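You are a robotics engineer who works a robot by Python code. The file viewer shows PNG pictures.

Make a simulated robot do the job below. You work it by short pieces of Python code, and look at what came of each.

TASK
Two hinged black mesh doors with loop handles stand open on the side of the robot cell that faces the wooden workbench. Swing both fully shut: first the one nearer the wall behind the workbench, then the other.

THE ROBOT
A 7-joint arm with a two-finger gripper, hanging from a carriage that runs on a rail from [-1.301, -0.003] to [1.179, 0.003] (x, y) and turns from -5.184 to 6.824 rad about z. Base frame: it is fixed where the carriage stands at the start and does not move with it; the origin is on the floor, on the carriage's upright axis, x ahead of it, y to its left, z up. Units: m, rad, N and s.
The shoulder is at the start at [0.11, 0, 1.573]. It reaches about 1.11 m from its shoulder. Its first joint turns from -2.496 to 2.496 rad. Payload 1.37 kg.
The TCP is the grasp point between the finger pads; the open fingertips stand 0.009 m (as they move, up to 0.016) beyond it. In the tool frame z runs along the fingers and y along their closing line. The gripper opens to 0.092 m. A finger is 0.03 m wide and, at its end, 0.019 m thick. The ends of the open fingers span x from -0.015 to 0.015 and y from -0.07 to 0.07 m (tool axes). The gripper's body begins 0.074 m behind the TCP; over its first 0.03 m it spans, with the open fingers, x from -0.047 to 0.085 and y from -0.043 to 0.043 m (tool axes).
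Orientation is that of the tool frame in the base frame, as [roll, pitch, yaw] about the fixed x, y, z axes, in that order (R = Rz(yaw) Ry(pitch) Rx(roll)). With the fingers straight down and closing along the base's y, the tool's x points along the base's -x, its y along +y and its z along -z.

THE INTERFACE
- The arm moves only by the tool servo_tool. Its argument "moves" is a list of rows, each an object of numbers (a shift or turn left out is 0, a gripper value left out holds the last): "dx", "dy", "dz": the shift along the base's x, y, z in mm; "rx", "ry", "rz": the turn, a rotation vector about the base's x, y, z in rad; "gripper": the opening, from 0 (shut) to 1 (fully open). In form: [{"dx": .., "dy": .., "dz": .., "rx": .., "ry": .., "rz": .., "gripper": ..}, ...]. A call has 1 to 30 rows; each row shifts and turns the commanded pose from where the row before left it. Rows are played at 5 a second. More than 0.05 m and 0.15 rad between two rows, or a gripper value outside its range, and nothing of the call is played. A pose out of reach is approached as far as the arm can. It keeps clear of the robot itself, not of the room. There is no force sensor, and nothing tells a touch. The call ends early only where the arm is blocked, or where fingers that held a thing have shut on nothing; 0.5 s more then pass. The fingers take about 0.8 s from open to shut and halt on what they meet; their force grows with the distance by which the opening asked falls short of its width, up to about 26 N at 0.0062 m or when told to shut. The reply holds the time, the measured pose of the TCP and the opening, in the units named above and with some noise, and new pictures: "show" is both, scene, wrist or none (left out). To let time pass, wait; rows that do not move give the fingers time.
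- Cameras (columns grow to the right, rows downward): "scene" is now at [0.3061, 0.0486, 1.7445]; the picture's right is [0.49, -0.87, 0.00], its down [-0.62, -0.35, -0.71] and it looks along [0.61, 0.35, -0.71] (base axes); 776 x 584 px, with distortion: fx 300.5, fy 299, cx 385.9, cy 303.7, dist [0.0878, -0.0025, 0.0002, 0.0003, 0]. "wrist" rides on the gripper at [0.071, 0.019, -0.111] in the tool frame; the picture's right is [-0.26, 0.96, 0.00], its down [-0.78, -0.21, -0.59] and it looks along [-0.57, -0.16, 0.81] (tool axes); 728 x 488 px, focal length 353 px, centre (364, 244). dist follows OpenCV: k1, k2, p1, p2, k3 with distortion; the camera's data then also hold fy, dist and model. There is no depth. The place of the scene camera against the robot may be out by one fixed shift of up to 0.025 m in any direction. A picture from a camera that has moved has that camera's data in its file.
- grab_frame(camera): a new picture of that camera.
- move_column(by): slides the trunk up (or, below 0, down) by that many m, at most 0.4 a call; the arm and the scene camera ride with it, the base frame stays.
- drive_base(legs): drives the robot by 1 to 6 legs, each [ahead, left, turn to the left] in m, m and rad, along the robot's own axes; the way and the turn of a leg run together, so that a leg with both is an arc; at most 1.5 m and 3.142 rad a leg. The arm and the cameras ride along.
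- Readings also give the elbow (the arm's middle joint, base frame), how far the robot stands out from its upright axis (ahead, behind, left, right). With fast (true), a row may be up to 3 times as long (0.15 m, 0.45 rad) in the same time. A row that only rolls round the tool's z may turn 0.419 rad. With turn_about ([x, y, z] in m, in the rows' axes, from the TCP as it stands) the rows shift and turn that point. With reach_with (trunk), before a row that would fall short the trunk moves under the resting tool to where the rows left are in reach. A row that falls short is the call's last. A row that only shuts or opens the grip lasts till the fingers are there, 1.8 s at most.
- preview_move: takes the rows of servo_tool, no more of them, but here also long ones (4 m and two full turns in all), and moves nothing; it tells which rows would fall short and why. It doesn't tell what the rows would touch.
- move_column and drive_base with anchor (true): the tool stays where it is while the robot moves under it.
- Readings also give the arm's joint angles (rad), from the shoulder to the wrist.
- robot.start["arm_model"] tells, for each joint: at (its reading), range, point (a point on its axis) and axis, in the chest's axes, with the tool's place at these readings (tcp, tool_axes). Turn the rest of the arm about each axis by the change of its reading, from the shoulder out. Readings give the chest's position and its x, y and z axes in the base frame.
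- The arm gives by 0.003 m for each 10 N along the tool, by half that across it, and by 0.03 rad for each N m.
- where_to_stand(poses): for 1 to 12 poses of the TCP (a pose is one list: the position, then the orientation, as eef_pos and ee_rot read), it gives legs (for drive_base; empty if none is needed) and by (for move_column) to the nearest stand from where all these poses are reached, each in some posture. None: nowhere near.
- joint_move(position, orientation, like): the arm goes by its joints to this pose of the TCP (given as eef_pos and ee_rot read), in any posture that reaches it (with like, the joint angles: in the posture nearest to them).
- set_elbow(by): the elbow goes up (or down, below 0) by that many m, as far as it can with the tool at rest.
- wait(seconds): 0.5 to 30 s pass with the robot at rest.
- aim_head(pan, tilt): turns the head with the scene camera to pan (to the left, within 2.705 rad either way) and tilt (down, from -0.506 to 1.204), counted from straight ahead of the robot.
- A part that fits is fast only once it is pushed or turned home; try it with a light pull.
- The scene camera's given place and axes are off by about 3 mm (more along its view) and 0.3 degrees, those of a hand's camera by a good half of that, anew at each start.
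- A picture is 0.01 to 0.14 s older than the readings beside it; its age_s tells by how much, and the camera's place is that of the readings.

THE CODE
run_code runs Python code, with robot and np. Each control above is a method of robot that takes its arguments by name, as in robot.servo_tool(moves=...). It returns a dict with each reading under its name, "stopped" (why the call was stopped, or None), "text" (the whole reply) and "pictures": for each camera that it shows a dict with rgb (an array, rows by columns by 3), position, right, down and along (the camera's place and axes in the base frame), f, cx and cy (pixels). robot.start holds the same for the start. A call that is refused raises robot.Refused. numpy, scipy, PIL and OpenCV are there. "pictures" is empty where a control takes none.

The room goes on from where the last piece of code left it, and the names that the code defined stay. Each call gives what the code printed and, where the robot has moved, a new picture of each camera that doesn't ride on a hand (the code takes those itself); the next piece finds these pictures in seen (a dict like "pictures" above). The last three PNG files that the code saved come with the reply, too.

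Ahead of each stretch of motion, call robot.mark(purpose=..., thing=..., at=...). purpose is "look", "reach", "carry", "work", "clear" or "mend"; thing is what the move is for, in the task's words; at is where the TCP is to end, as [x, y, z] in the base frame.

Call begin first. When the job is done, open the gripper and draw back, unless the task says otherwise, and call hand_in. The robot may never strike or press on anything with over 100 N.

Request:
begin()

```text
The code runs in /workdir/runs/start0.
time: 0.0
eef_pos: [0.6371, 0.4803, 1.3304]
ee_rot: [-3.141, 0.0, -3.139]
width: 0.0918
joint angles: [-0.798, 0.641, 0.037, 0.017, -0.028, -0.665, 0.716]
elbow: [0.4626, 0.3331, 1.5599]
trunk travel left (down, up): [-0.405, 0.176]
robot x, y, heading: [0.0005, 0.0011, -0.005]
stands out: [0.705, 0.14, 0.552, 0.109]
chest position: [-0.0007, -0.0008, 1.4881]
chest axes: [[1.0, 0.0, 0.0], [0.0, 1.0, 0.0], [0.0, 0.0, 1.0]]
head pan, tilt: [0.513, 0.789]
at 0 s; pictures: scene
```

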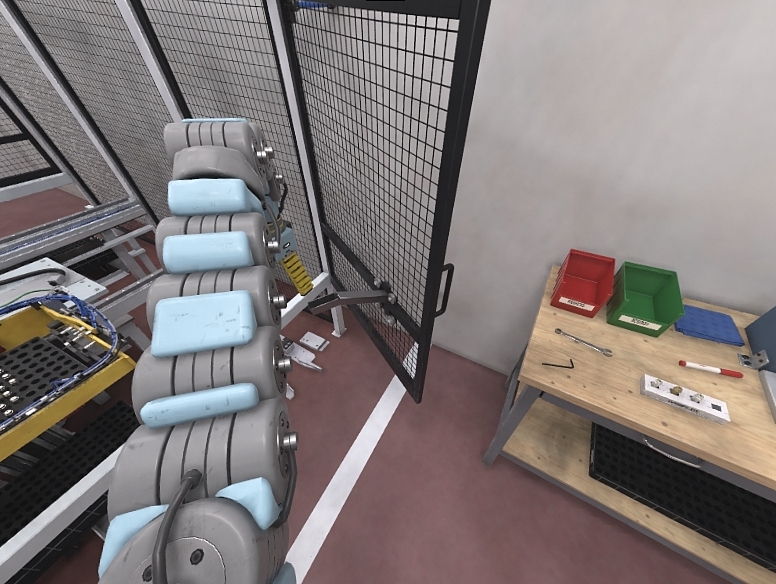

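```python
import json
from PIL import Image
s=robot.start
for k,v in s.items():
    if k!='pictures': print(k, v)
for k,p in s['pictures'].items():
    print(k,{a:b for a,b in p.items() if a!='rgb'})
Image.fromarray(s['pictures']['scene']['rgb']).resize((1552,1168),Image.LANCZOS).save('s0.png')
print([m for m in dir(robot) if not m.startswith('_')])
```

```text
stopped None
text time: 0.0
eef_pos: [0.6371, 0.4803, 1.3304]
ee_rot: [-3.141, 0.0, -3.139]
width: 0.0918
joint angles: [-0.798, 0.641, 0.037, 0.017, -0.028, -0.665, 0.716]
elbow: [0.4626, 0.3331, 1.5599]
trunk travel left (down, up): [-0.405, 0.176]
robot x, y, heading: [0.0005, 0.0011, -0.005]
stands out: [0.705, 0.14, 0.552, 0.109]
chest position: [-0.0007, -0.0008, 1.4881]
chest axes: [[1.0, 0.0, 0.0], [0.0, 1.0, 0.0], [0.0, 0.0, 1.0]]
head pan, tilt: [0.513, 0.789]
time 0.0
eef_pos [0.6371, 0.4803, 1.3304]
ee_rot [-3.141, 0.0, -3.139]
width 0.0918
joint angles [-0.798, 0.641, 0.037, 0.017, -0.028, -0.665, 0.716]
elbow [0.4626, 0.3331, 1.5599]
trunk travel left (down, up) [-0.405, 0.176]
robot x, y, heading [0.0005, 0.0011, -0.005]
stands out [0.705, 0.14, 0.552, 0.109]
chest position [-0.0007, -0.0008, 1.4881]
chest axes [[1.0, 0.0, 0.0], [0.0, 1.0, 0.0], [0.0, 0.0, 1.0]]
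head pan, tilt [0.513, 0.789]
arm_model {'at': [-0.79762, 0.64054, 0.03683, 0.01798, -0.0281, -0.6641, 0.71576], 'range': [[-2.46091, 2.46091], [-0.41888, 0.64577], [-0.62832, 0.62832], [-0.29671, 0.64577], [-2.86234, 2.86234], [-0.68068, 0.68068], [-3.00197, 3.00197]], 'point': [[0.11, 0.0, 0.085], [0.1841, 0.0759, -0.0741], [0.2753, 0.1658, -0.0273], [0.4662, 0.3327, 0.073], [0.5131, 0.3735, 0.1009], [0.6366, 0.4811, 0.0557], [0.6366, 0.4811, -0.0043]], 'axis': [[0.0, 0.0, -1.0], [2.1469, -2.0954, 0.0], [0.48, 0.4918, -1.8782], [2.6617, -2.9841, -0.1011], [0.6878, 0.5997, 0.409], [1.9711, -2.2616, 0.001], [0.0, -0.0004, -1.0]], 'slides': [False, False, False, False, False, False, False], 'tcp': [0.6366, 0.481, -0.1573], 'tool_axes': [[-1.0, -0.0011, 0.0], [-0.0011, 1.0, -0.0004], [0.0, -0.0004, -1.0]]}
scene {'position': array([0.3061, 0.0486, 1.7445]), 'right': array([ 0.4916, -0.8708,  0.    ]), 'down': array([-0.6174, -0.3485, -0.7052]), 'along': array([ 0.6141,  0.3467, -0.709 ]), 'f': 300.5, 'cx': 385.9, 'cy': 303.7, 'fy': 299.0, 'dist': array([ 0.0878, -0.0025,  0.0002,  0.0003,  0.    ]), 'model': 'radial', 'age_s': 0.054}
wrist {'position': array([0.5651, 0.4999, 1.4412]), 'right': array([ 0.2615,  0.9652, -0.001 ]), 'down': array([ 0.7802, -0.2109,  0.5889]), 'along': array([ 0.5682, -0.1548, -0.8082]), 'f': 353.2, 'cx': 364.0, 'cy': 244.0, 'age_s': 0.049}
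['Refused', 'start']
at 0 s; pictures: s0.png
```

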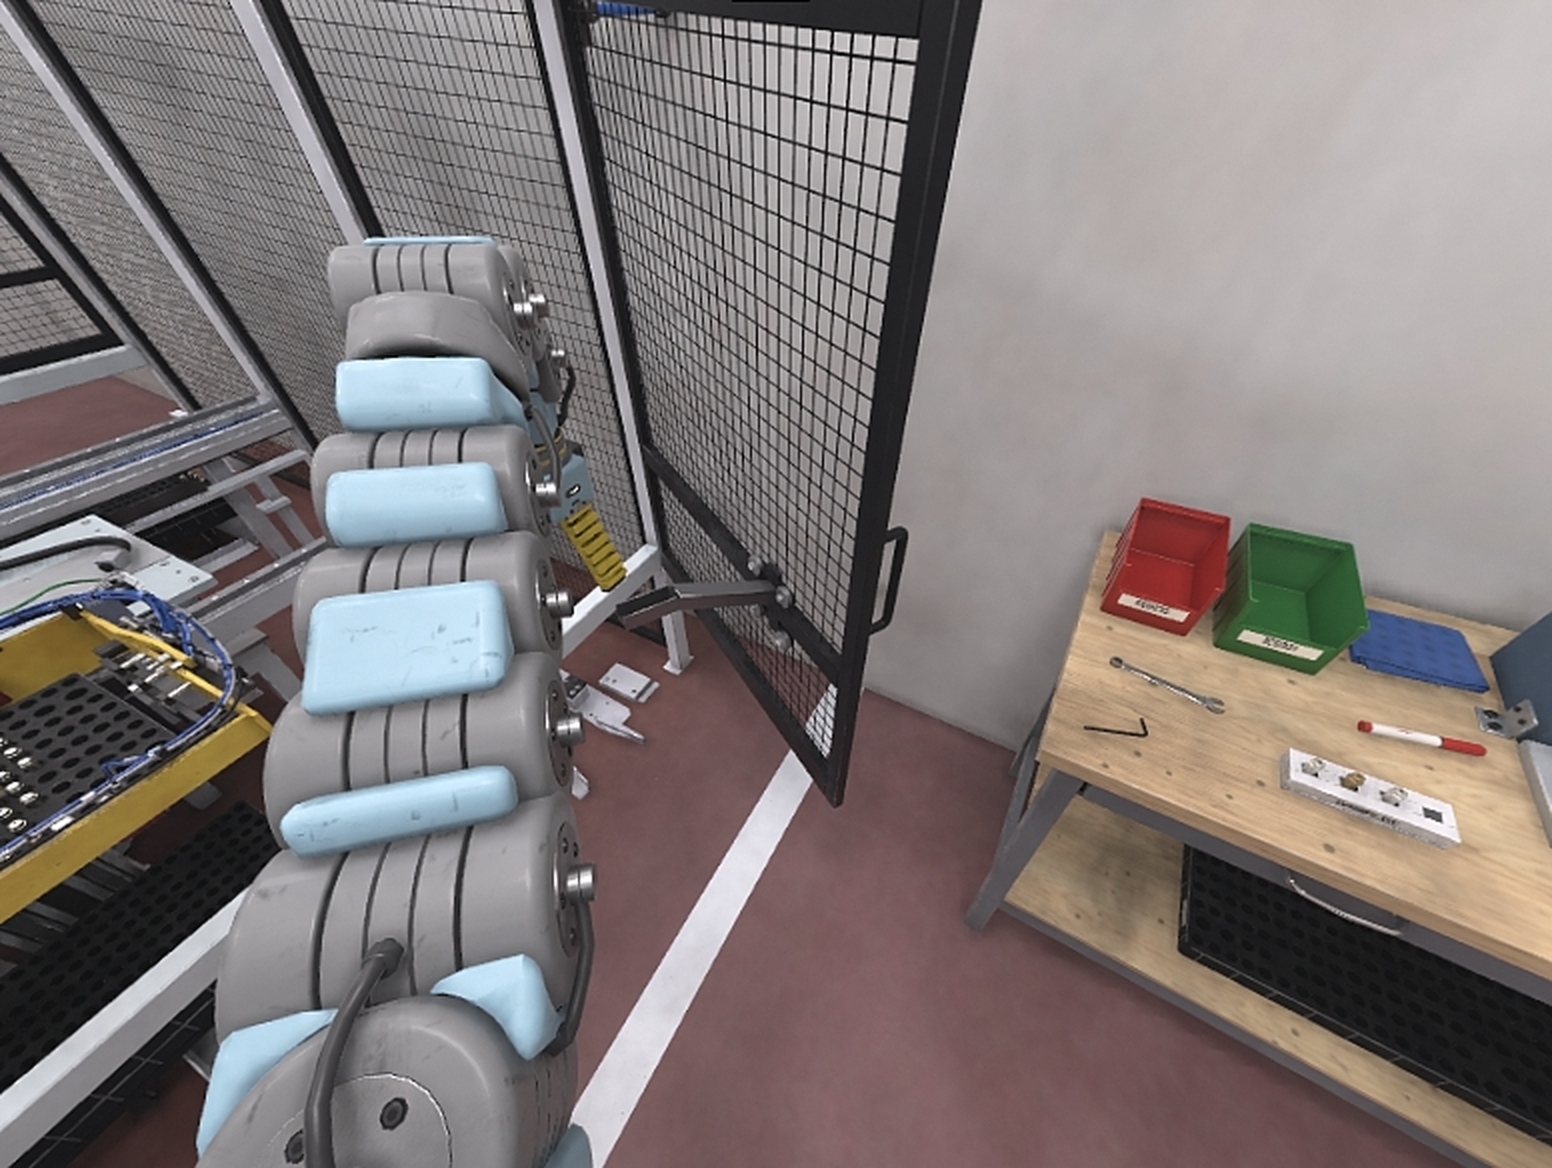

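```python
Image.fromarray(s['pictures']['wrist']['rgb']).resize((1456,976),Image.LANCZOS).save('w0.png')
P={}
P['s0']=s['pictures']['scene'];P['w0']=s['pictures']['wrist']
def save(p,name,sc=2):
    im=Image.fromarray(p['rgb']); im.resize((im.width*sc,im.height*sc),Image.LANCZOS).save(name+'.png')
robot.mark(purpose="look",thing="the two mesh doors",at=s['eef_pos'])
r=robot.aim_head(pan=1.9,tilt=0.5)
print(r['text'])
P['s1']=r['pictures']['scene']; save(P['s1'],'s1')
print({a:b for a,b in P['s1'].items() if a!='rgb'})
```

```text
time: 1.9
eef_pos: [0.637, 0.4803, 1.3304]
ee_rot: [-3.141, 0.0, -3.139]
width: 0.0918
joint angles: [-0.798, 0.641, 0.037, 0.017, -0.028, -0.665, 0.716]
elbow: [0.4626, 0.3331, 1.5599]
trunk travel left (down, up): [-0.405, 0.176]
robot x, y, heading: [0.0005, 0.0011, -0.005]
stands out: [0.705, 0.14, 0.552, 0.109]
chest position: [-0.0007, -0.0008, 1.4881]
chest axes: [[1.0, 0.0, 0.0], [0.0, 1.0, 0.0], [0.0, 0.0, 1.0]]
head pan, tilt: [1.899, 0.501]
{'position': array([0.1836, 0.1069, 1.7751]), 'right': array([0.9465, 0.3228, 0.    ]), 'down': array([ 0.155 , -0.4543, -0.8773]), 'along': array([-0.2832,  0.8303, -0.48  ]), 'f': 300.5, 'cx': 385.9, 'cy': 303.7, 'fy': 299.0, 'dist': array([ 0.0878, -0.0025,  0.0002,  0.0003,  0.    ]), 'model': 'radial', 'age_s': 0.046}
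at 2 s; pictures: scene, w0.png, s1.png
```

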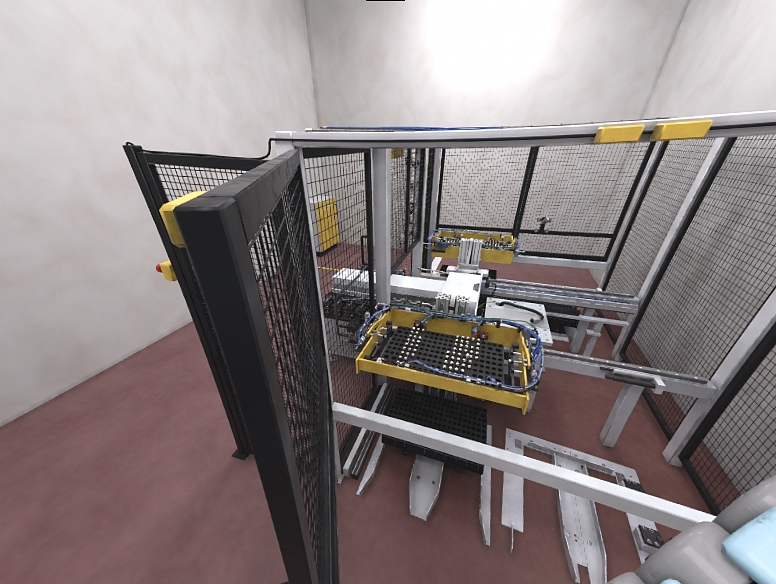

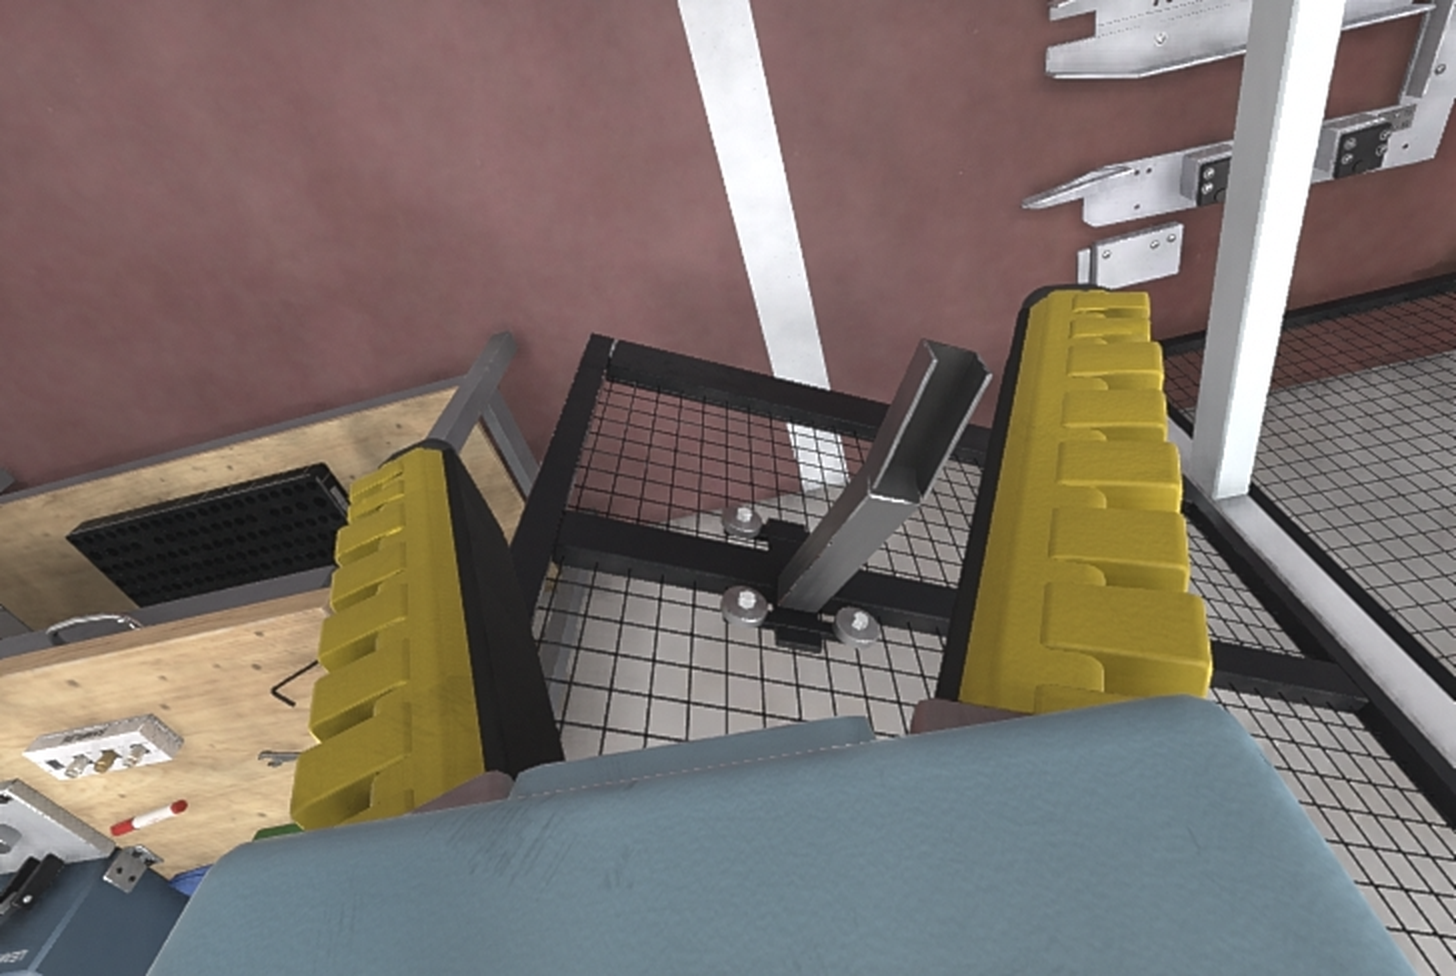

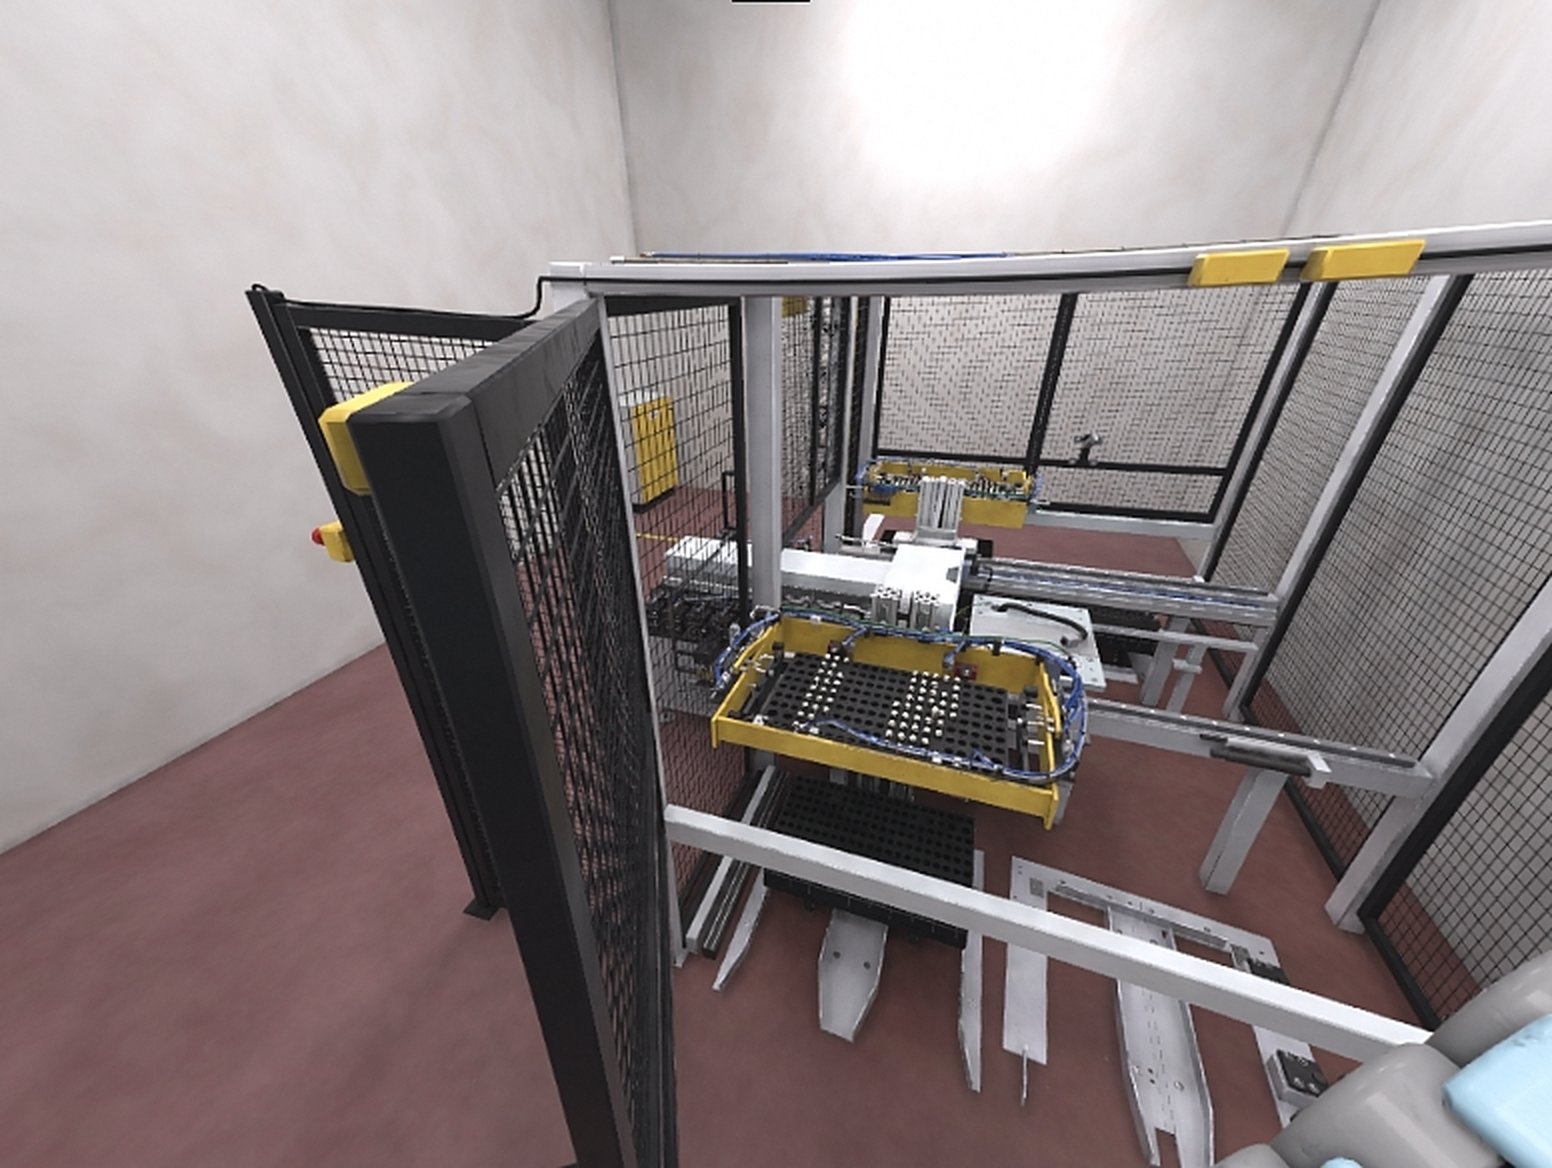

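```python
import cv2
def ray(p,u,v):
    K=np.array([[p['f'],0,p['cx']],[0,p.get('fy',p['f']),p['cy']],[0,0,1.]])
    d=np.array(p.get('dist',np.zeros(5)),float)
    x=cv2.undistortPointsIter(np.array([[[u,v]]],float),K,d,None,None,(cv2.TERM_CRITERIA_COUNT|cv2.TERM_CRITERIA_EPS,100,1e-9))[0,0]
    r=np.array(p['right'])*x[0]+np.array(p['down'])*x[1]+np.array(p['along'])
    return np.array(p['position'],float), r/np.linalg.norm(r)
def proj(p,X):
    X=np.atleast_2d(np.array(X,float))-np.array(p['position'])
    c=np.stack([X@p['right'],X@p['down'],X@p['along']],1)
    x=c[:,0]/c[:,2];y=c[:,1]/c[:,2]
    d=np.array(p.get('dist',np.zeros(5)),float); r2=x*x+y*y
    k=1+d[0]*r2+d[1]*r2**2+d[4]*r2**3
    xd=x*k+2*d[2]*x*y+d[3]*(r2+2*x*x); yd=y*k+d[2]*(r2+2*y*y)+2*d[3]*x*y
    out=np.stack([p['f']*xd+p['cx'],p.get('fy',p['f'])*yd+p['cy']],1)
    out[(c[:,2]<=0.02)|(r2>5)]=np.nan
    return out
def onz(p,u,v,z=0):
    o,r=ray(p,u,v); return o+r*(z-o[2])/r[2]
def tri(obs):
    A=np.zeros((3,3));b=np.zeros(3);R=[]
    for p,u,v in obs:
        o,r=ray(p,u,v);M=np.eye(3)-np.outer(r,r);A+=M;b+=M@o;R.append((o,M))
    X=np.linalg.solve(A,b)
    return X,[round(float(np.linalg.norm(M@(X-o))),4) for o,M in R]
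def crop(p,box,name,sc=4):
    im=Image.fromarray(p['rgb']).crop(box); im.resize((im.width*sc,im.height*sc),Image.BICUBIC).save(name+'.png')
np.set_printoptions(precision=4,suppress=True)
r=robot.aim_head(pan=2.6,tilt=0.85)
P['s2']=r['pictures']['scene']; save(P['s2'],'s2')
print({a:b for a,b in P['s2'].items() if a!='rgb'})
r=robot.aim_head(pan=0.75,tilt=0.25)
P['s3']=r['pictures']['scene']; save(P['s3'],'s3')
print({a:b for a,b in P['s3'].items() if a!='rgb'})
```

```text
{'position': array([0.1388, 0.0489, 1.7385]), 'right': array([0.5152, 0.857 , 0.    ]), 'down': array([ 0.6435, -0.3869, -0.6604]), 'along': array([-0.566 ,  0.3403, -0.7509]), 'f': 300.5, 'cx': 385.9, 'cy': 303.7, 'fy': 299.0, 'dist': array([ 0.0878, -0.0025,  0.0002,  0.0003,  0.    ]), 'model': 'radial', 'age_s': 0.053}
{'position': array([0.3059, 0.0804, 1.8042]), 'right': array([ 0.6833, -0.7302,  0.    ]), 'down': array([-0.1802, -0.1687, -0.9691]), 'along': array([ 0.7076,  0.6621, -0.2468]), 'f': 300.5, 'cx': 385.9, 'cy': 303.7, 'fy': 299.0, 'dist': array([ 0.0878, -0.0025,  0.0002,  0.0003,  0.    ]), 'model': 'radial', 'age_s': 0.055}
at 6 s; pictures: scene, s2.png, s3.png
```

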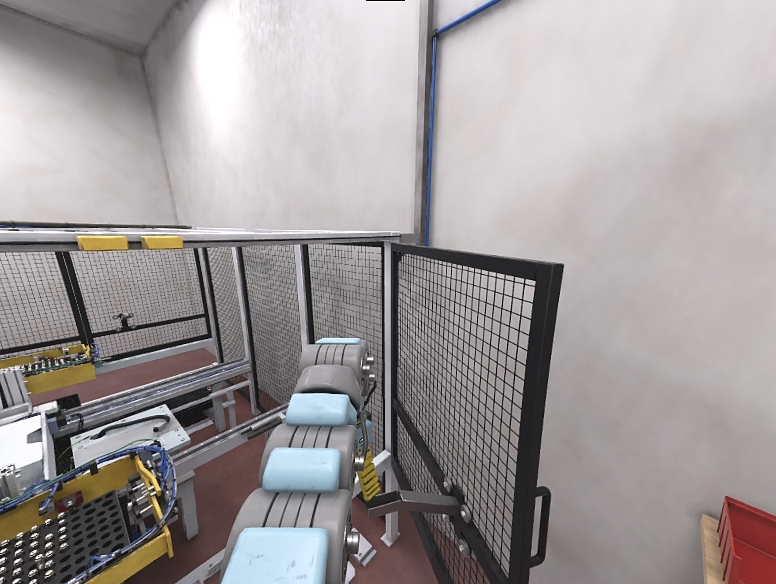

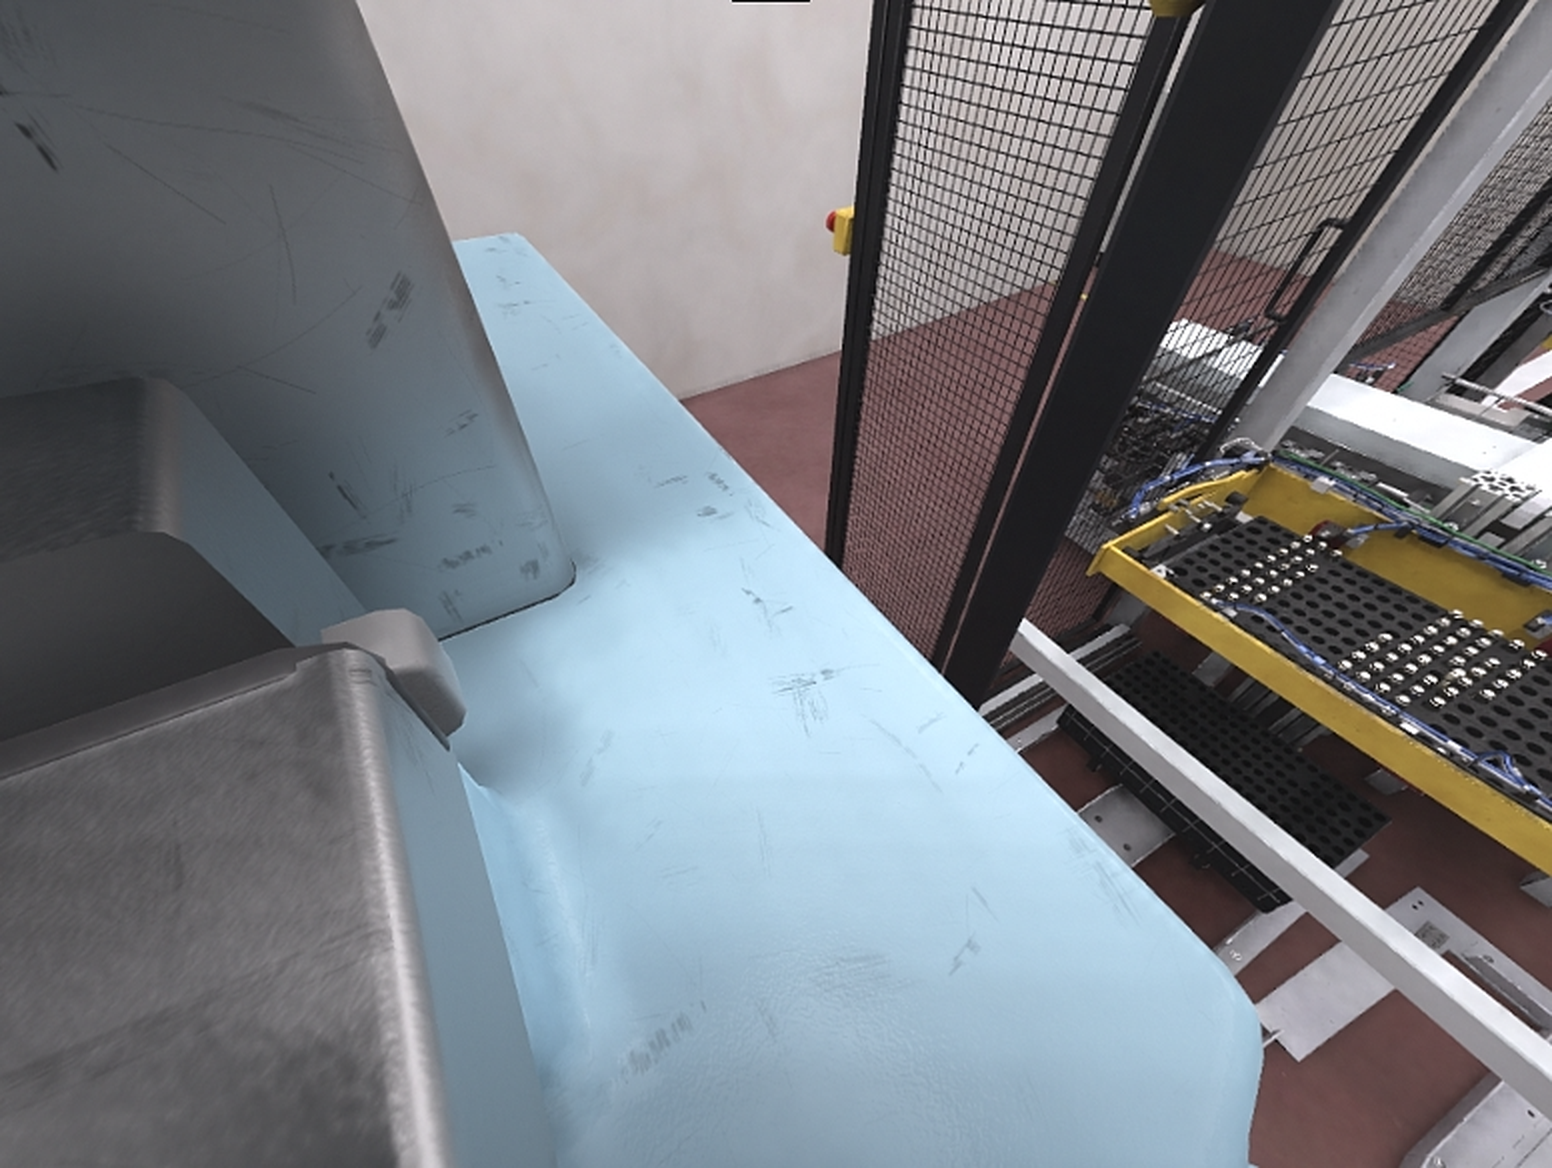

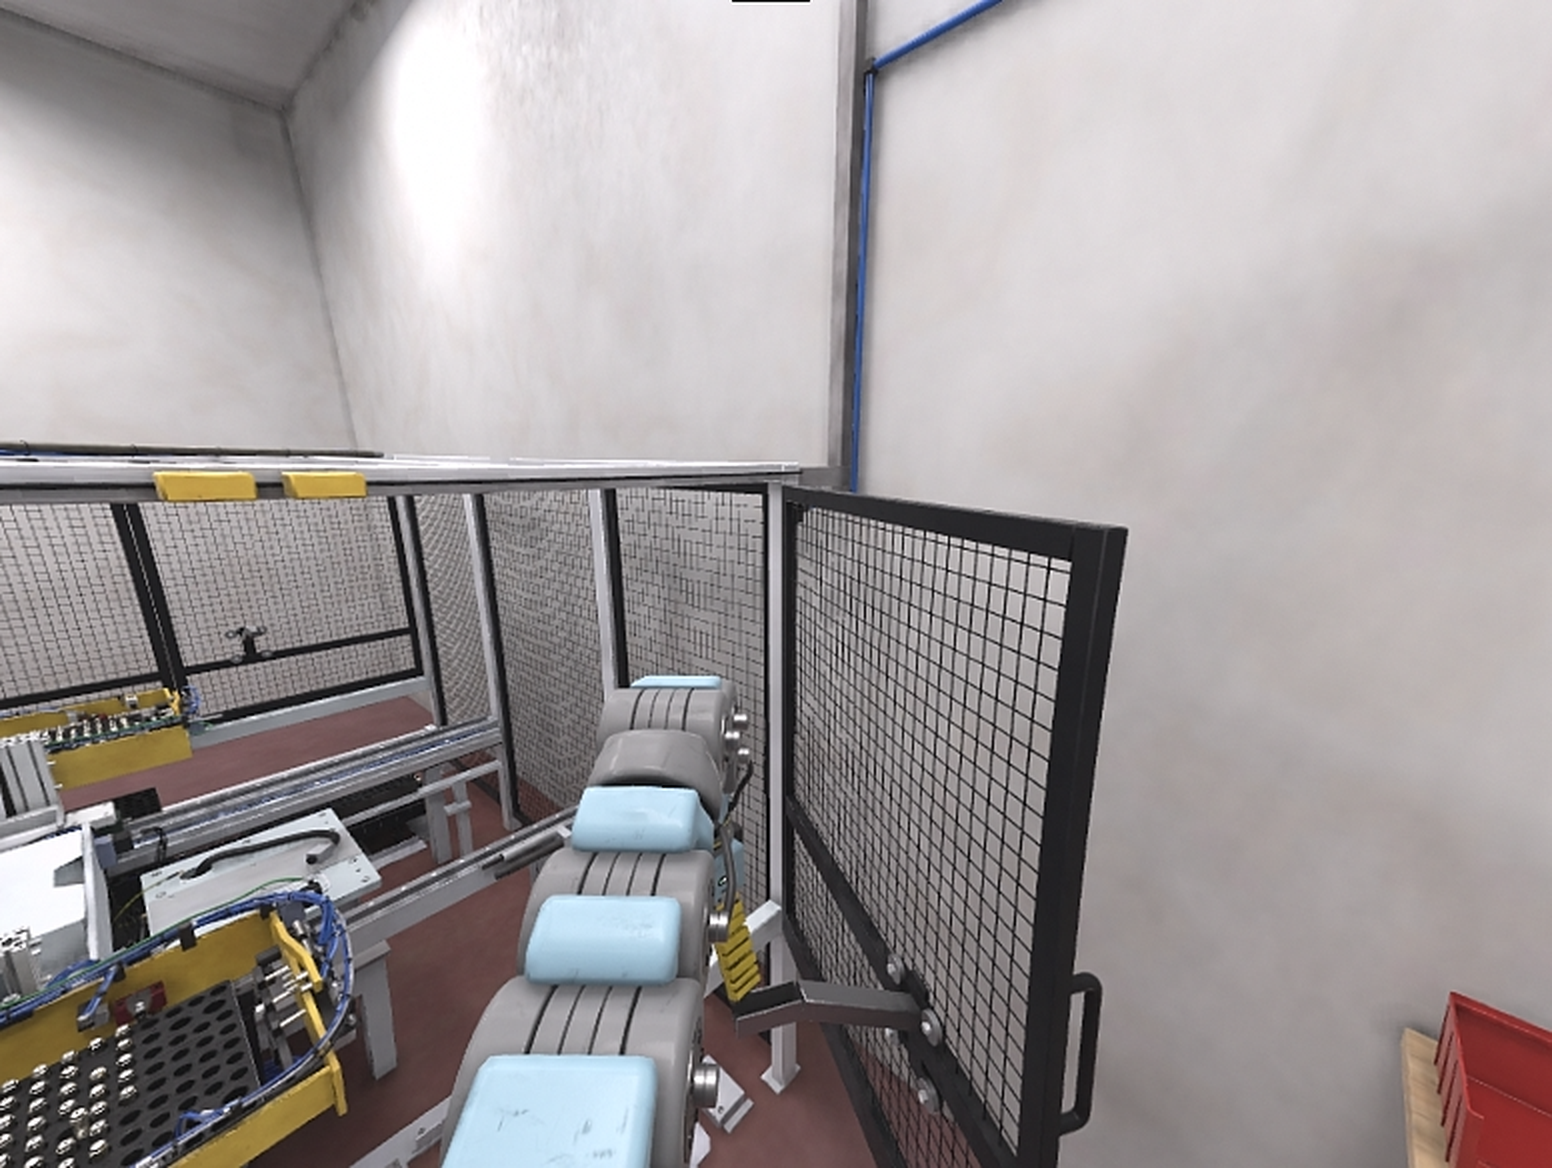

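```python
def h(u,v): return (u/2-0.25,v/2-0.25)
print('post foot',onz(P['s0'],*h(678,672)),onz(P['s3'],*h(781,1090)))
print('door A bottom free',tri([(P['s0'],*h(835,806)),(P['w0'],*h(612,339))]))
print('door A bottom free out',tri([(P['s0'],*h(843,803)),(P['w0'],*h(592,335))]))
print('bolt',tri([(P['s0'],*h(783,597)),(P['w0'],*h(746,602)),(P['s3'],*h(930,1027))]))
print('bolt2',tri([(P['s0'],*h(779,639)),(P['w0'],*h(744,517)),(P['s3'],*h(926,1095))]))
print('bolt3',tri([(P['s0'],*h(754,566)),(P['w0'],*h(859,622)),(P['s3'],*h(894,969))]))
print('chute tip',tri([(P['s0'],*h(625,628)),(P['w0'],*h(922,341)),(P['s3'],*h(738,1031))]))
print('wall foot',onz(P['s0'],*h(870,690)),onz(P['s0'],*h(1010,748)))
print('bench leg',onz(P['s0'],*h(975,930)), onz(P['w0'],*h(505,333)))
print('line',onz(P['s0'],*h(800,770)),onz(P['s0'],*h(600,1130)))
print('fence foot',onz(P['s1'],*h(485,908)), 'postB foot',onz(P['s1'],*h(682,962)))
print('inner post feet',onz(P['s1'],*h(1345,930)),onz(P['s1'],*h(1215,890)))
for z in (1.55,1.6,1.65,1.7):
    print(z,'A top free',onz(P['s3'],*h(1127,528),z),onz(P['s3'],*h(1105,530),z),'hinge',onz(P['s3'],*h(786,486),z))
    print(z,'B top free',onz(P['s1'],*h(352,420),z),onz(P['s1'],*h(462,415),z),'hinge',onz(P['s1'],*h(595,297),z))
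```

```text
post foot [1.3542 1.0399 0.    ] [1.3606 1.0332 0.    ]
door A bottom free (array([0.9168, 0.2342, 0.515 ]), [0.0055, 0.0055])
door A bottom free out (array([0.8999, 0.2183, 0.5552]), [0.0051, 0.0051])
bolt (array([0.9734, 0.4023, 1.0174]), [0.0037, 0.0054, 0.0018])
bolt2 (array([0.9687, 0.4039, 0.9094]), [0.0046, 0.0053, 0.0033])
bolt3 (array([1.0206, 0.489 , 1.0173]), [0.0045, 0.0062, 0.0019])
chute tip (array([0.7569, 0.5641, 1.0568]), [0.0052, 0.0046, 0.0011])
wall foot [1.6258 0.391  0.    ] [ 1.6336 -0.095   0.    ]
bench leg [ 1.0397 -0.1444  0.    ] [ 1.0474 -0.1361  0.    ]
line [1.2189 0.462  0.    ] [0.2724 0.4492 0.    ]
fence foot [-1.0814  1.0146  0.    ] postB foot [-0.4158  1.049   0.    ]
inner post feet [1.3928 1.8308 0.    ] [1.0885 1.845  0.    ]
1.55 A top free [2.6626 0.6385 1.55  ] [2.5617 0.6757 1.55  ] hinge [4.172  3.5397 1.55  ]
1.55 B top free [-0.8181  0.8882  1.55  ] [-0.701   0.9964  1.55  ] hinge [-3.7008  6.0428  1.55  ]
1.6 A top free [2.1991 0.5287 1.6   ] [2.118  0.5586 1.6   ] hinge [3.4115 2.8593 1.6   ]
1.6 B top free [-0.5956  0.7146  1.6   ] [-0.5045  0.7988  1.6   ] hinge [-2.838   4.7243  1.6   ]
1.65 A top free [1.7355 0.4189 1.65  ] [1.6743 0.4415 1.65  ] hinge [2.6511 2.1789 1.65  ]
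1.65 B top free [-0.3731  0.5411  1.65  ] [-0.308   0.6012  1.65  ] hinge [-1.9752  3.4058  1.65  ]
1.7 A top free [1.272  0.3092 1.7   ] [1.2306 0.3244 1.7   ] hinge [1.8907 1.4984 1.7   ]
1.7 B top free [-0.1506  0.3676  1.7   ] [-0.1115  0.4037  1.7   ] hinge [-1.1123  2.0873  1.7   ]
at 6 s; pictures: none, as the robot has not moved
```

```python
def cropg(p,box,name,sc=8,gamma=0.6,step=10):
    from PIL import ImageDraw
    a=(255*(p['rgb']/255.)**gamma).astype(np.uint8)
    im=Image.fromarray(a).crop(box); im=im.resize((im.width*sc,im.height*sc),Image.BICUBIC)
    d=ImageDraw.Draw(im)
    for u in range((box[0]//step+1)*step,box[2],step):
        x=(u-box[0]+0.5)*sc; d.line([(x,0),(x,8)],fill=(255,0,0)); d.text((x-8,10),str(u),fill=(255,0,0))
    for v in range((box[1]//step+1)*step,box[3],step):
        y=(v-box[1]+0.5)*sc; d.line([(0,y),(8,y)],fill=(255,0,0)); d.text((10,y-5),str(v),fill=(255,0,0))
    if name: im.save(name+'.png')
    return im
cropg(P['s0'],(370,240,480,410),'c1',7)
cropg(P['s3'],(480,470,580,584),'c2',9)
cropg(P['s3'],(360,215,580,300),'c3',7)
```

```text
at 6 s; pictures: c1.png, c2.png, c3.png
```

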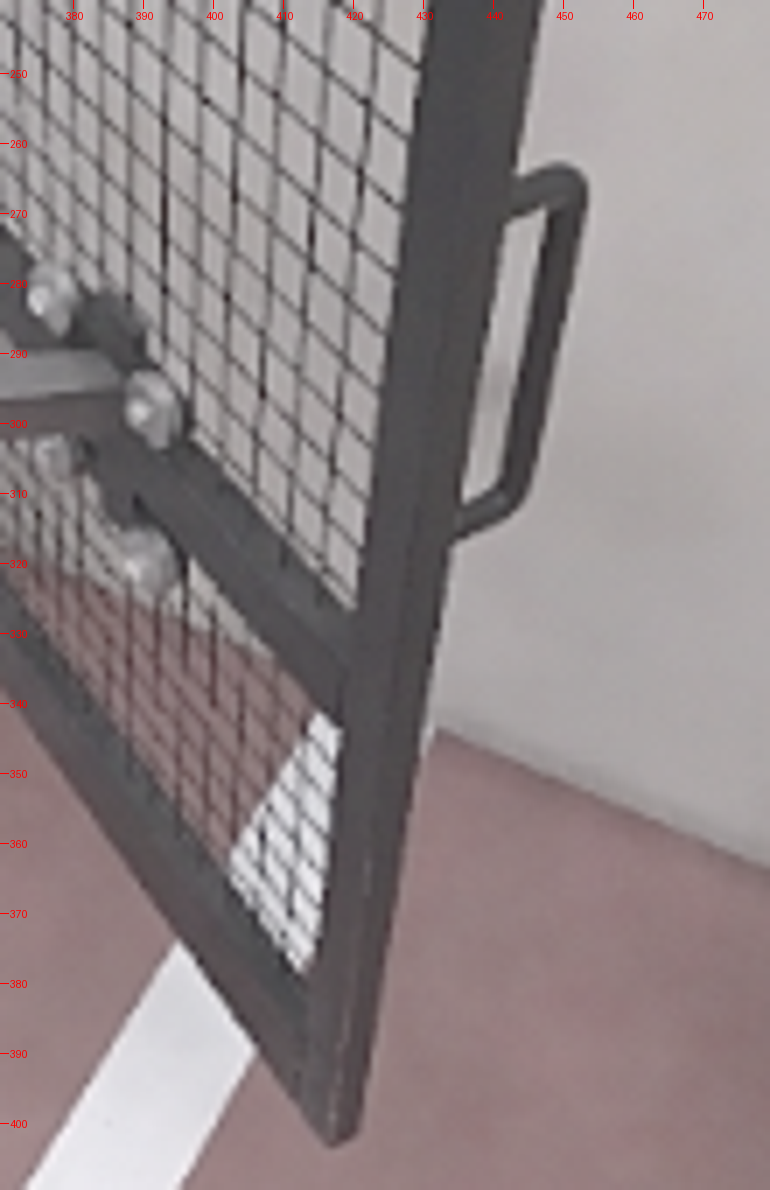

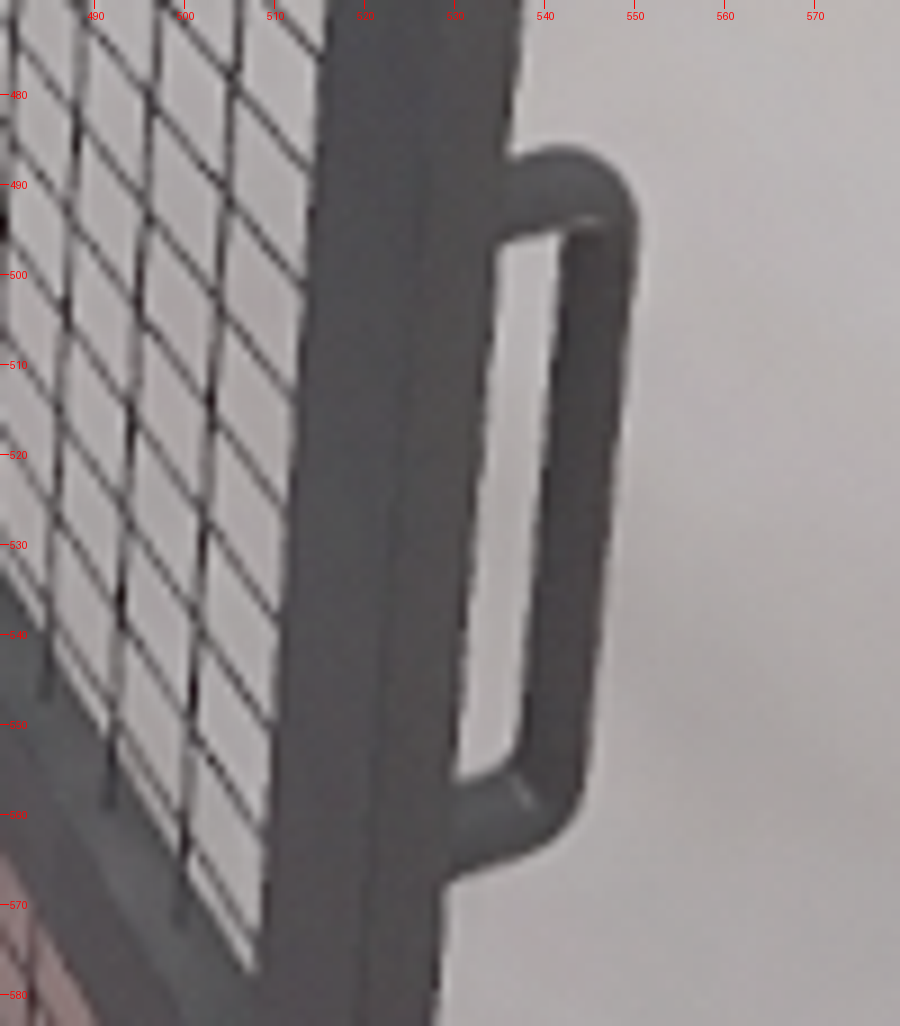

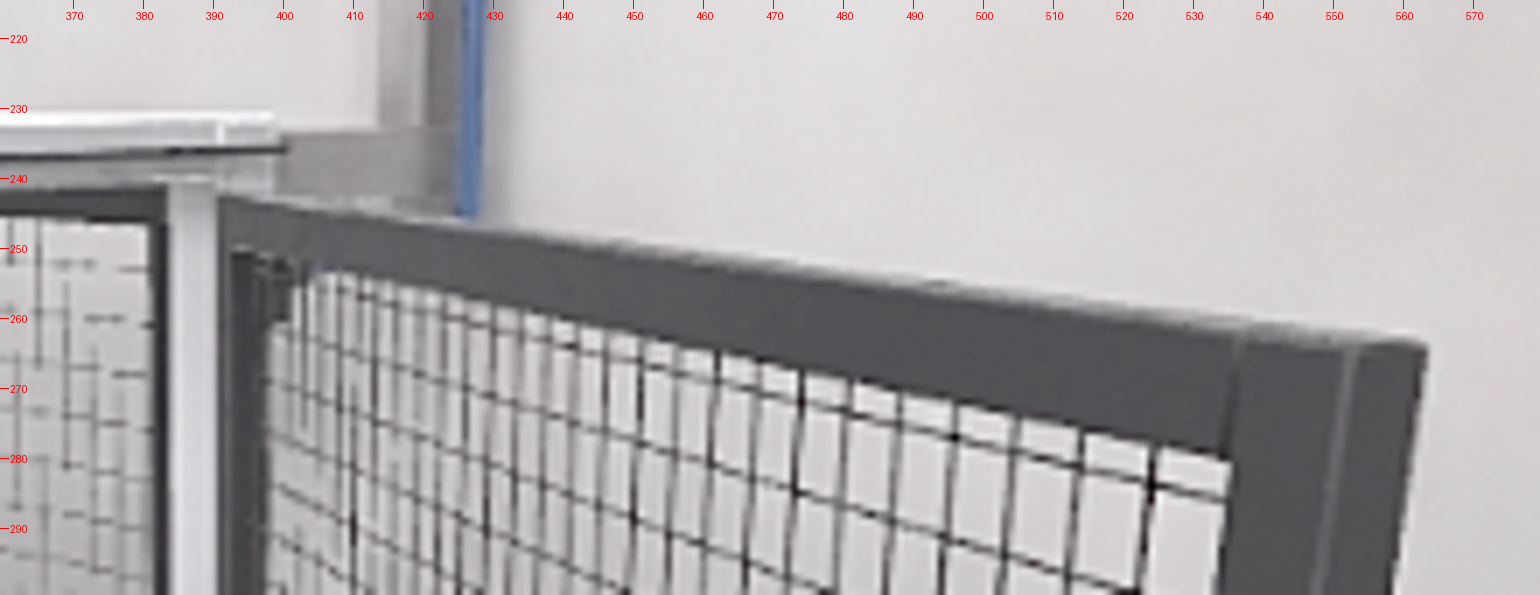

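```python
from scipy.spatial.transform import Rotation as Rot
def onx(p,u,v,x):
    o,r=ray(p,u,v); return o+r*(x-o[0])/r[0]
def ony(p,u,v,y):
    o,r=ray(p,u,v); return o+r*(y-o[1])/r[1]
for x in (0.93,0.95,0.97):
    print(x,onx(P['s0'],451,265,x),onx(P['s0'],442.5,311,x),onx(P['s3'],546.5,489,x),onx(P['s3'],540.5,559,x))
print('bench corner',tri([(P['s0'],*h(1086,728)),(P['w0'],*h(318,660))]), tri([(P['s0'],*h(1146,735)),(P['w0'],*h(274,690))]))
print('red marker',tri([(P['s0'],*h(1362,727)),(P['w0'],*h(183,806))]))
D=0.0682
LIM=np.array(s['arm_model']['range'])
def Rax(a,t):
    c,sn=np.cos(t),np.sin(t)
    if a=='x': return np.array([[1,0,0],[0,c,-sn],[0,sn,c]])
    if a=='y': return np.array([[c,0,sn],[0,1,0],[-sn,0,c]])
    return np.array([[c,-sn,0],[sn,c,0],[0,0,1]])
def fk(q,base=(0,0,0,1.4881),full=False):
    R=Rax('z',base[2]); p=np.array([base[0],base[1],base[3]])+R@np.array([0.11,0,0.085])
    pts=[p.copy()];H=[]
    def go(l):
        nonlocal p
        p=p+R@np.array([0,0,-l]); pts.append(p.copy())
    def hinge(j,a,sg):
        nonlocal R
        H.append((j,p.copy(),sg*R[:,'xyz'.index(a)])); R=R@Rax(a,sg*q[j])
    hinge(0,'z',-1); go(0.085)
    for i in range(3): hinge(1,'y',-1); go(D)
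    for i in range(2): hinge(2,'x',-1); go(D)
    for i in range(4): hinge(3,'y',-1); go(D)
    hinge(4,'z',-1); go(0.061)
    for l in (D,D,0.06): hinge(5,'y',-1); go(l)
    hinge(6,'z',-1); go(0.153)
    Rt=R@np.diag([-1,1,-1])
    if not full: return p,Rt
    J=np.zeros((6,7))
    for j,o,a in H: J[:3,j]+=np.cross(a,p-o); J[3:,j]+=a
    return p,Rt,J,np.array(pts)
p,Rt,J,pts=fk(s['arm_model']['at'],(0,0,0,0),True)
print(p,Rt);print(pts)
print(robot.preview_move(moves=[dict(dx=0,dy=-400,dz=0)]))
```

```text
0.93 [0.93   0.2078 1.262 ] [0.93   0.2063 1.0892] [0.93   0.2069 1.2664] [0.93   0.2054 1.0923]
0.95 [0.95   0.2129 1.2466] [0.95   0.2113 1.0682] [0.95   0.2109 1.2491] [0.95   0.2094 1.0695]
0.97 [0.97   0.218  1.2311] [0.97   0.2164 1.0472] [0.97   0.215  1.2319] [0.97   0.2134 1.0467]
bench corner (array([ 1.0471, -0.1144,  0.9062]), [0.004, 0.004]) (array([ 1.0794, -0.195 ,  0.907 ]), [0.0041, 0.0041])
red marker (array([ 1.2528, -0.4603,  0.9138]), [0.0055, 0.0055])
[ 0.6368  0.4813 -0.1571] [[-1.     -0.0012  0.0004]
 [-0.0012  1.     -0.0001]
 [-0.0004 -0.0001 -1.    ]]
[[ 0.11    0.      0.085 ]
 [ 0.11    0.      0.    ]
 [ 0.1385  0.0292 -0.0547]
 [ 0.1841  0.0759 -0.0742]
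 [ 0.2288  0.1218 -0.0507]
 [ 0.2753  0.1658 -0.0273]
 [ 0.3235  0.208  -0.0039]
 [ 0.3714  0.2499  0.0206]
 [ 0.419   0.2915  0.0463]
 [ 0.4663  0.3328  0.0731]
 [ 0.5132  0.3737  0.101 ]
 [ 0.5551  0.4102  0.1259]
 [ 0.605   0.4537  0.1096]
 [ 0.6367  0.4813  0.0559]
 [ 0.6368  0.4813 -0.0041]
 [ 0.6368  0.4813 -0.1571]]
{'stopped': None, 'text': 'would fall short: row 1 (row 1: joint 2, 6 at its end (1 is at the shoulder); short by 0.276 m and 0.0 rad; no clear posture reaches the last pose from here; it does with the tool turned by [0.367, -0.367, 0.0] rad about the base axes; with reach_with the robot looks for a place from which the rows are in reach)', 'would fall short': 'row 1 (row 1: joint 2, 6 at its end (1 is at the shoulder); short by 0.276 m and 0.0 rad; no clear posture reaches the last pose from here; it does with the tool turned by [0.367, -0.367, 0.0] rad about the base axes; with reach_with the robot looks for a place from which the rows are in reach)', 'pictures': {}}
at 6 s; pictures: scene
```

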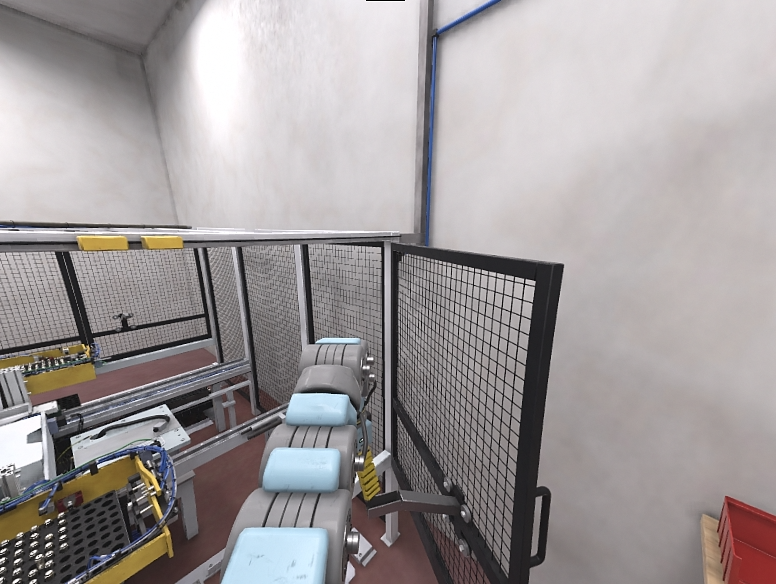

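```python
from scipy.optimize import least_squares
print('bench',onz(P['s0'],*h(1037,752),0.905),onz(P['s0'],*h(1104,532),0.905),'red bin',onz(P['s0'],*h(1102,608),0.96),onz(P['s0'],*h(1142,498),1.02))
def Rtool(yaw,pitch,camup):
    z=np.array([np.cos(yaw)*np.cos(pitch),np.sin(yaw)*np.cos(pitch),-np.sin(pitch)])
    y=np.array([-np.sin(yaw),np.cos(yaw),0])*(-1 if camup else 1)
    return np.stack([np.cross(y,z),y,z],1)
MID=LIM.mean(1);HALF=(LIM[:,1]-LIM[:,0])/2
def ik(pos,R,base,q0,wm=0.01,wq=0.0):
    def f(q):
        p,Rt=fk(q,base)
        return np.r_[(p-pos)*10,Rot.from_matrix(Rt@R.T).as_rotvec()*2,wm*((q-MID)/HALF)**3,wq*(q-q0)/HALF]
    r=least_squares(f,np.clip(q0,LIM[:,0]+1e-4,LIM[:,1]-1e-4),bounds=(LIM[:,0],LIM[:,1]),max_nfev=60)
    return r.x,np.linalg.norm(r.fun[:6])/10
rng=np.random.default_rng(0)
def ikall(pos,R,base,n=8):
    out=[]
    for i in range(n):
        q,e=ik(pos,R,base,MID+HALF*rng.uniform(-.8,.8,7))
        if e<0.001 and not any(np.abs(q-o).max()<0.2 for o in out): out.append(q)
    return sorted(out,key=lambda q:np.abs((q-MID)/HALF).max())
import time;t=time.time()
for bx in (0.455,0.6,0.75):
  for yaw,pit in ((120,10),(120,30),(135,30)):
    base=(bx,0,np.pi/2,1.488)
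    o=ikall(np.array([0.945,0.21,1.18]),Rtool(np.radians(yaw),np.radians(pit),False),base,6)
    print(bx,yaw,pit,[(np.round(q,2).tolist(),round(np.abs((q-MID)/HALF).max(),2),np.round(fk(q,base,True)[3][9],2).tolist()) for q in o[:2]])
print(time.time()-t)
```

```text
bench [ 0.9587 -0.0578  0.905 ] [ 1.595 -0.057  0.905] red bin [ 1.2764 -0.0833  0.96  ] [ 1.5679 -0.0872  1.02  ]
0.455 120 10 []
0.455 120 30 [([-0.39, -0.42, 0.62, -0.04, -2.42, -0.68, -1.78], np.float64(1.0), [0.84, -0.05, 1.33])]
0.455 135 30 [([1.34, 0.65, 0.3, -0.2, 0.3, -0.66, -2.6], np.float64(1.0), [0.94, 0.06, 1.46])]
0.6 120 10 []
0.6 120 30 []
0.6 135 30 []
0.75 120 10 [([1.87, 0.03, 0.49, 0.52, -0.52, 0.66, 1.89], np.float64(0.97), [0.88, -0.11, 1.15]), ([1.9, 0.03, 0.45, 0.52, 2.58, -0.67, -1.2], np.float64(0.99), [0.88, -0.1, 1.14])]
0.75 120 30 [([2.0, 0.09, 0.49, 0.6, -0.6, 0.65, 2.09], np.float64(0.95), [0.91, -0.12, 1.2])]
0.75 135 30 [([1.73, 0.11, 0.58, 0.55, -0.51, 0.68, 1.9], np.float64(1.0), [0.96, -0.1, 1.23]), ([1.73, 0.11, 0.58, 0.55, 2.63, -0.68, -1.24], np.float64(1.0), [0.96, -0.1, 1.23])]
1.61733078956604
at 6 s; pictures: none, as the robot has not moved
```

```python
def ikfast(pos,R,base,q0,it=60,null=0.3):
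    q=np.array(q0,float)
    W=HALF
    for i in range(it):
        p,Rt,J,_=fk(q,base,True)
        e=np.r_[pos-p,0.25*Rot.from_matrix(R@Rt.T).as_rotvec()]
        Jw=J*np.array([1,1,1,.25,.25,.25])[:,None]*W
        u=(q-MID)/HALF
        Jp=Jw.T@np.linalg.inv(Jw@Jw.T+1e-4*np.eye(6))
        du=Jp@e
        if null and i<it-8:
            g=-u**5; du=du+null*(np.eye(7)-Jp@Jw)@g*0.5
        m=np.abs(du).max()
        if m>0.3: du*=0.3/m
        q=q+du*W
        for j in (0,4,6): q[j]=(q[j]+np.pi)%(2*np.pi)-np.pi
        q=np.clip(q,MID-1.3*HALF,MID+1.3*HALF)
    p,Rt=fk(q,base)
    return q,np.linalg.norm(np.r_[pos-p,0.25*Rot.from_matrix(R@Rt.T).as_rotvec()])
def marg(q): return np.abs((q-MID)/HALF)[[1,2,3,5]].max()
def best(pos,R,base,n=6):
    out=[]
    for i in range(n):
        q,e=ikfast(pos,R,base,MID+HALF*rng.uniform(-.8,.8,7),40)
        if e<0.002: out.append(q)
    return min(out,key=marg) if out else None
HA=np.array([1.335,1.0]); hA0=np.array([0.945,0.21])
def rot2(v,a): return np.array([v[0]*np.cos(a)-v[1]*np.sin(a),v[0]*np.sin(a)+v[1]*np.cos(a)])
t=time.time()
for cz in (1.488,1.62):
 for bx in (0.5,0.7,0.85,1.0):
  base=(bx,0,np.pi/2,cz)
  for pit in (0,25):
    row=[]
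    for a,yaw in ((0,120),(15,110),(30,103),(45,98),(61,95)):
        pos=np.r_[HA+rot2(hA0-HA,-np.radians(a)),1.19]
        q=best(pos,Rtool(np.radians(yaw),np.radians(pit),False),base)
        row.append(None if q is None else round(float(marg(q)),2))
    print(cz,bx,pit,row)
print(time.time()-t)
```

```text
1.488 0.5 0 [1.0, 0.73, 1.02, 0.81, 0.24]
1.488 0.5 25 [1.16, 0.91, 1.18, 0.91, 0.43]
1.488 0.7 0 [0.99, 1.08, 1.12, 0.74, 0.35]
1.488 0.7 25 [0.99, 1.25, None, 0.84, 0.53]
1.488 0.85 0 [1.02, 1.23, 1.0, 0.53, None]
1.488 0.85 25 [1.05, None, 1.24, 0.6, None]
1.488 1.0 0 [1.26, 1.09, 0.72, 0.42, None]
1.488 1.0 25 [1.27, 1.28, 0.85, 0.55, None]
1.62 0.5 0 [1.03, 0.76, 0.79, 0.55, 0.3]
1.62 0.5 25 [1.13, 0.77, 1.0, 0.75, 0.43]
1.62 0.7 0 [1.02, 0.82, 0.85, 0.48, None]
1.62 0.7 25 [0.97, 1.15, 1.08, 0.66, 0.46]
1.62 0.85 0 [1.01, 0.93, 0.72, 0.3, None]
1.62 0.85 25 [0.99, 1.2, 0.96, 0.51, None]
1.62 1.0 0 [1.1, 0.83, 0.53, 0.49, None]
1.62 1.0 25 [1.21, 1.09, 0.7, 0.45, None]
8.674178123474121
at 6 s; pictures: none, as the robot has not moved
```

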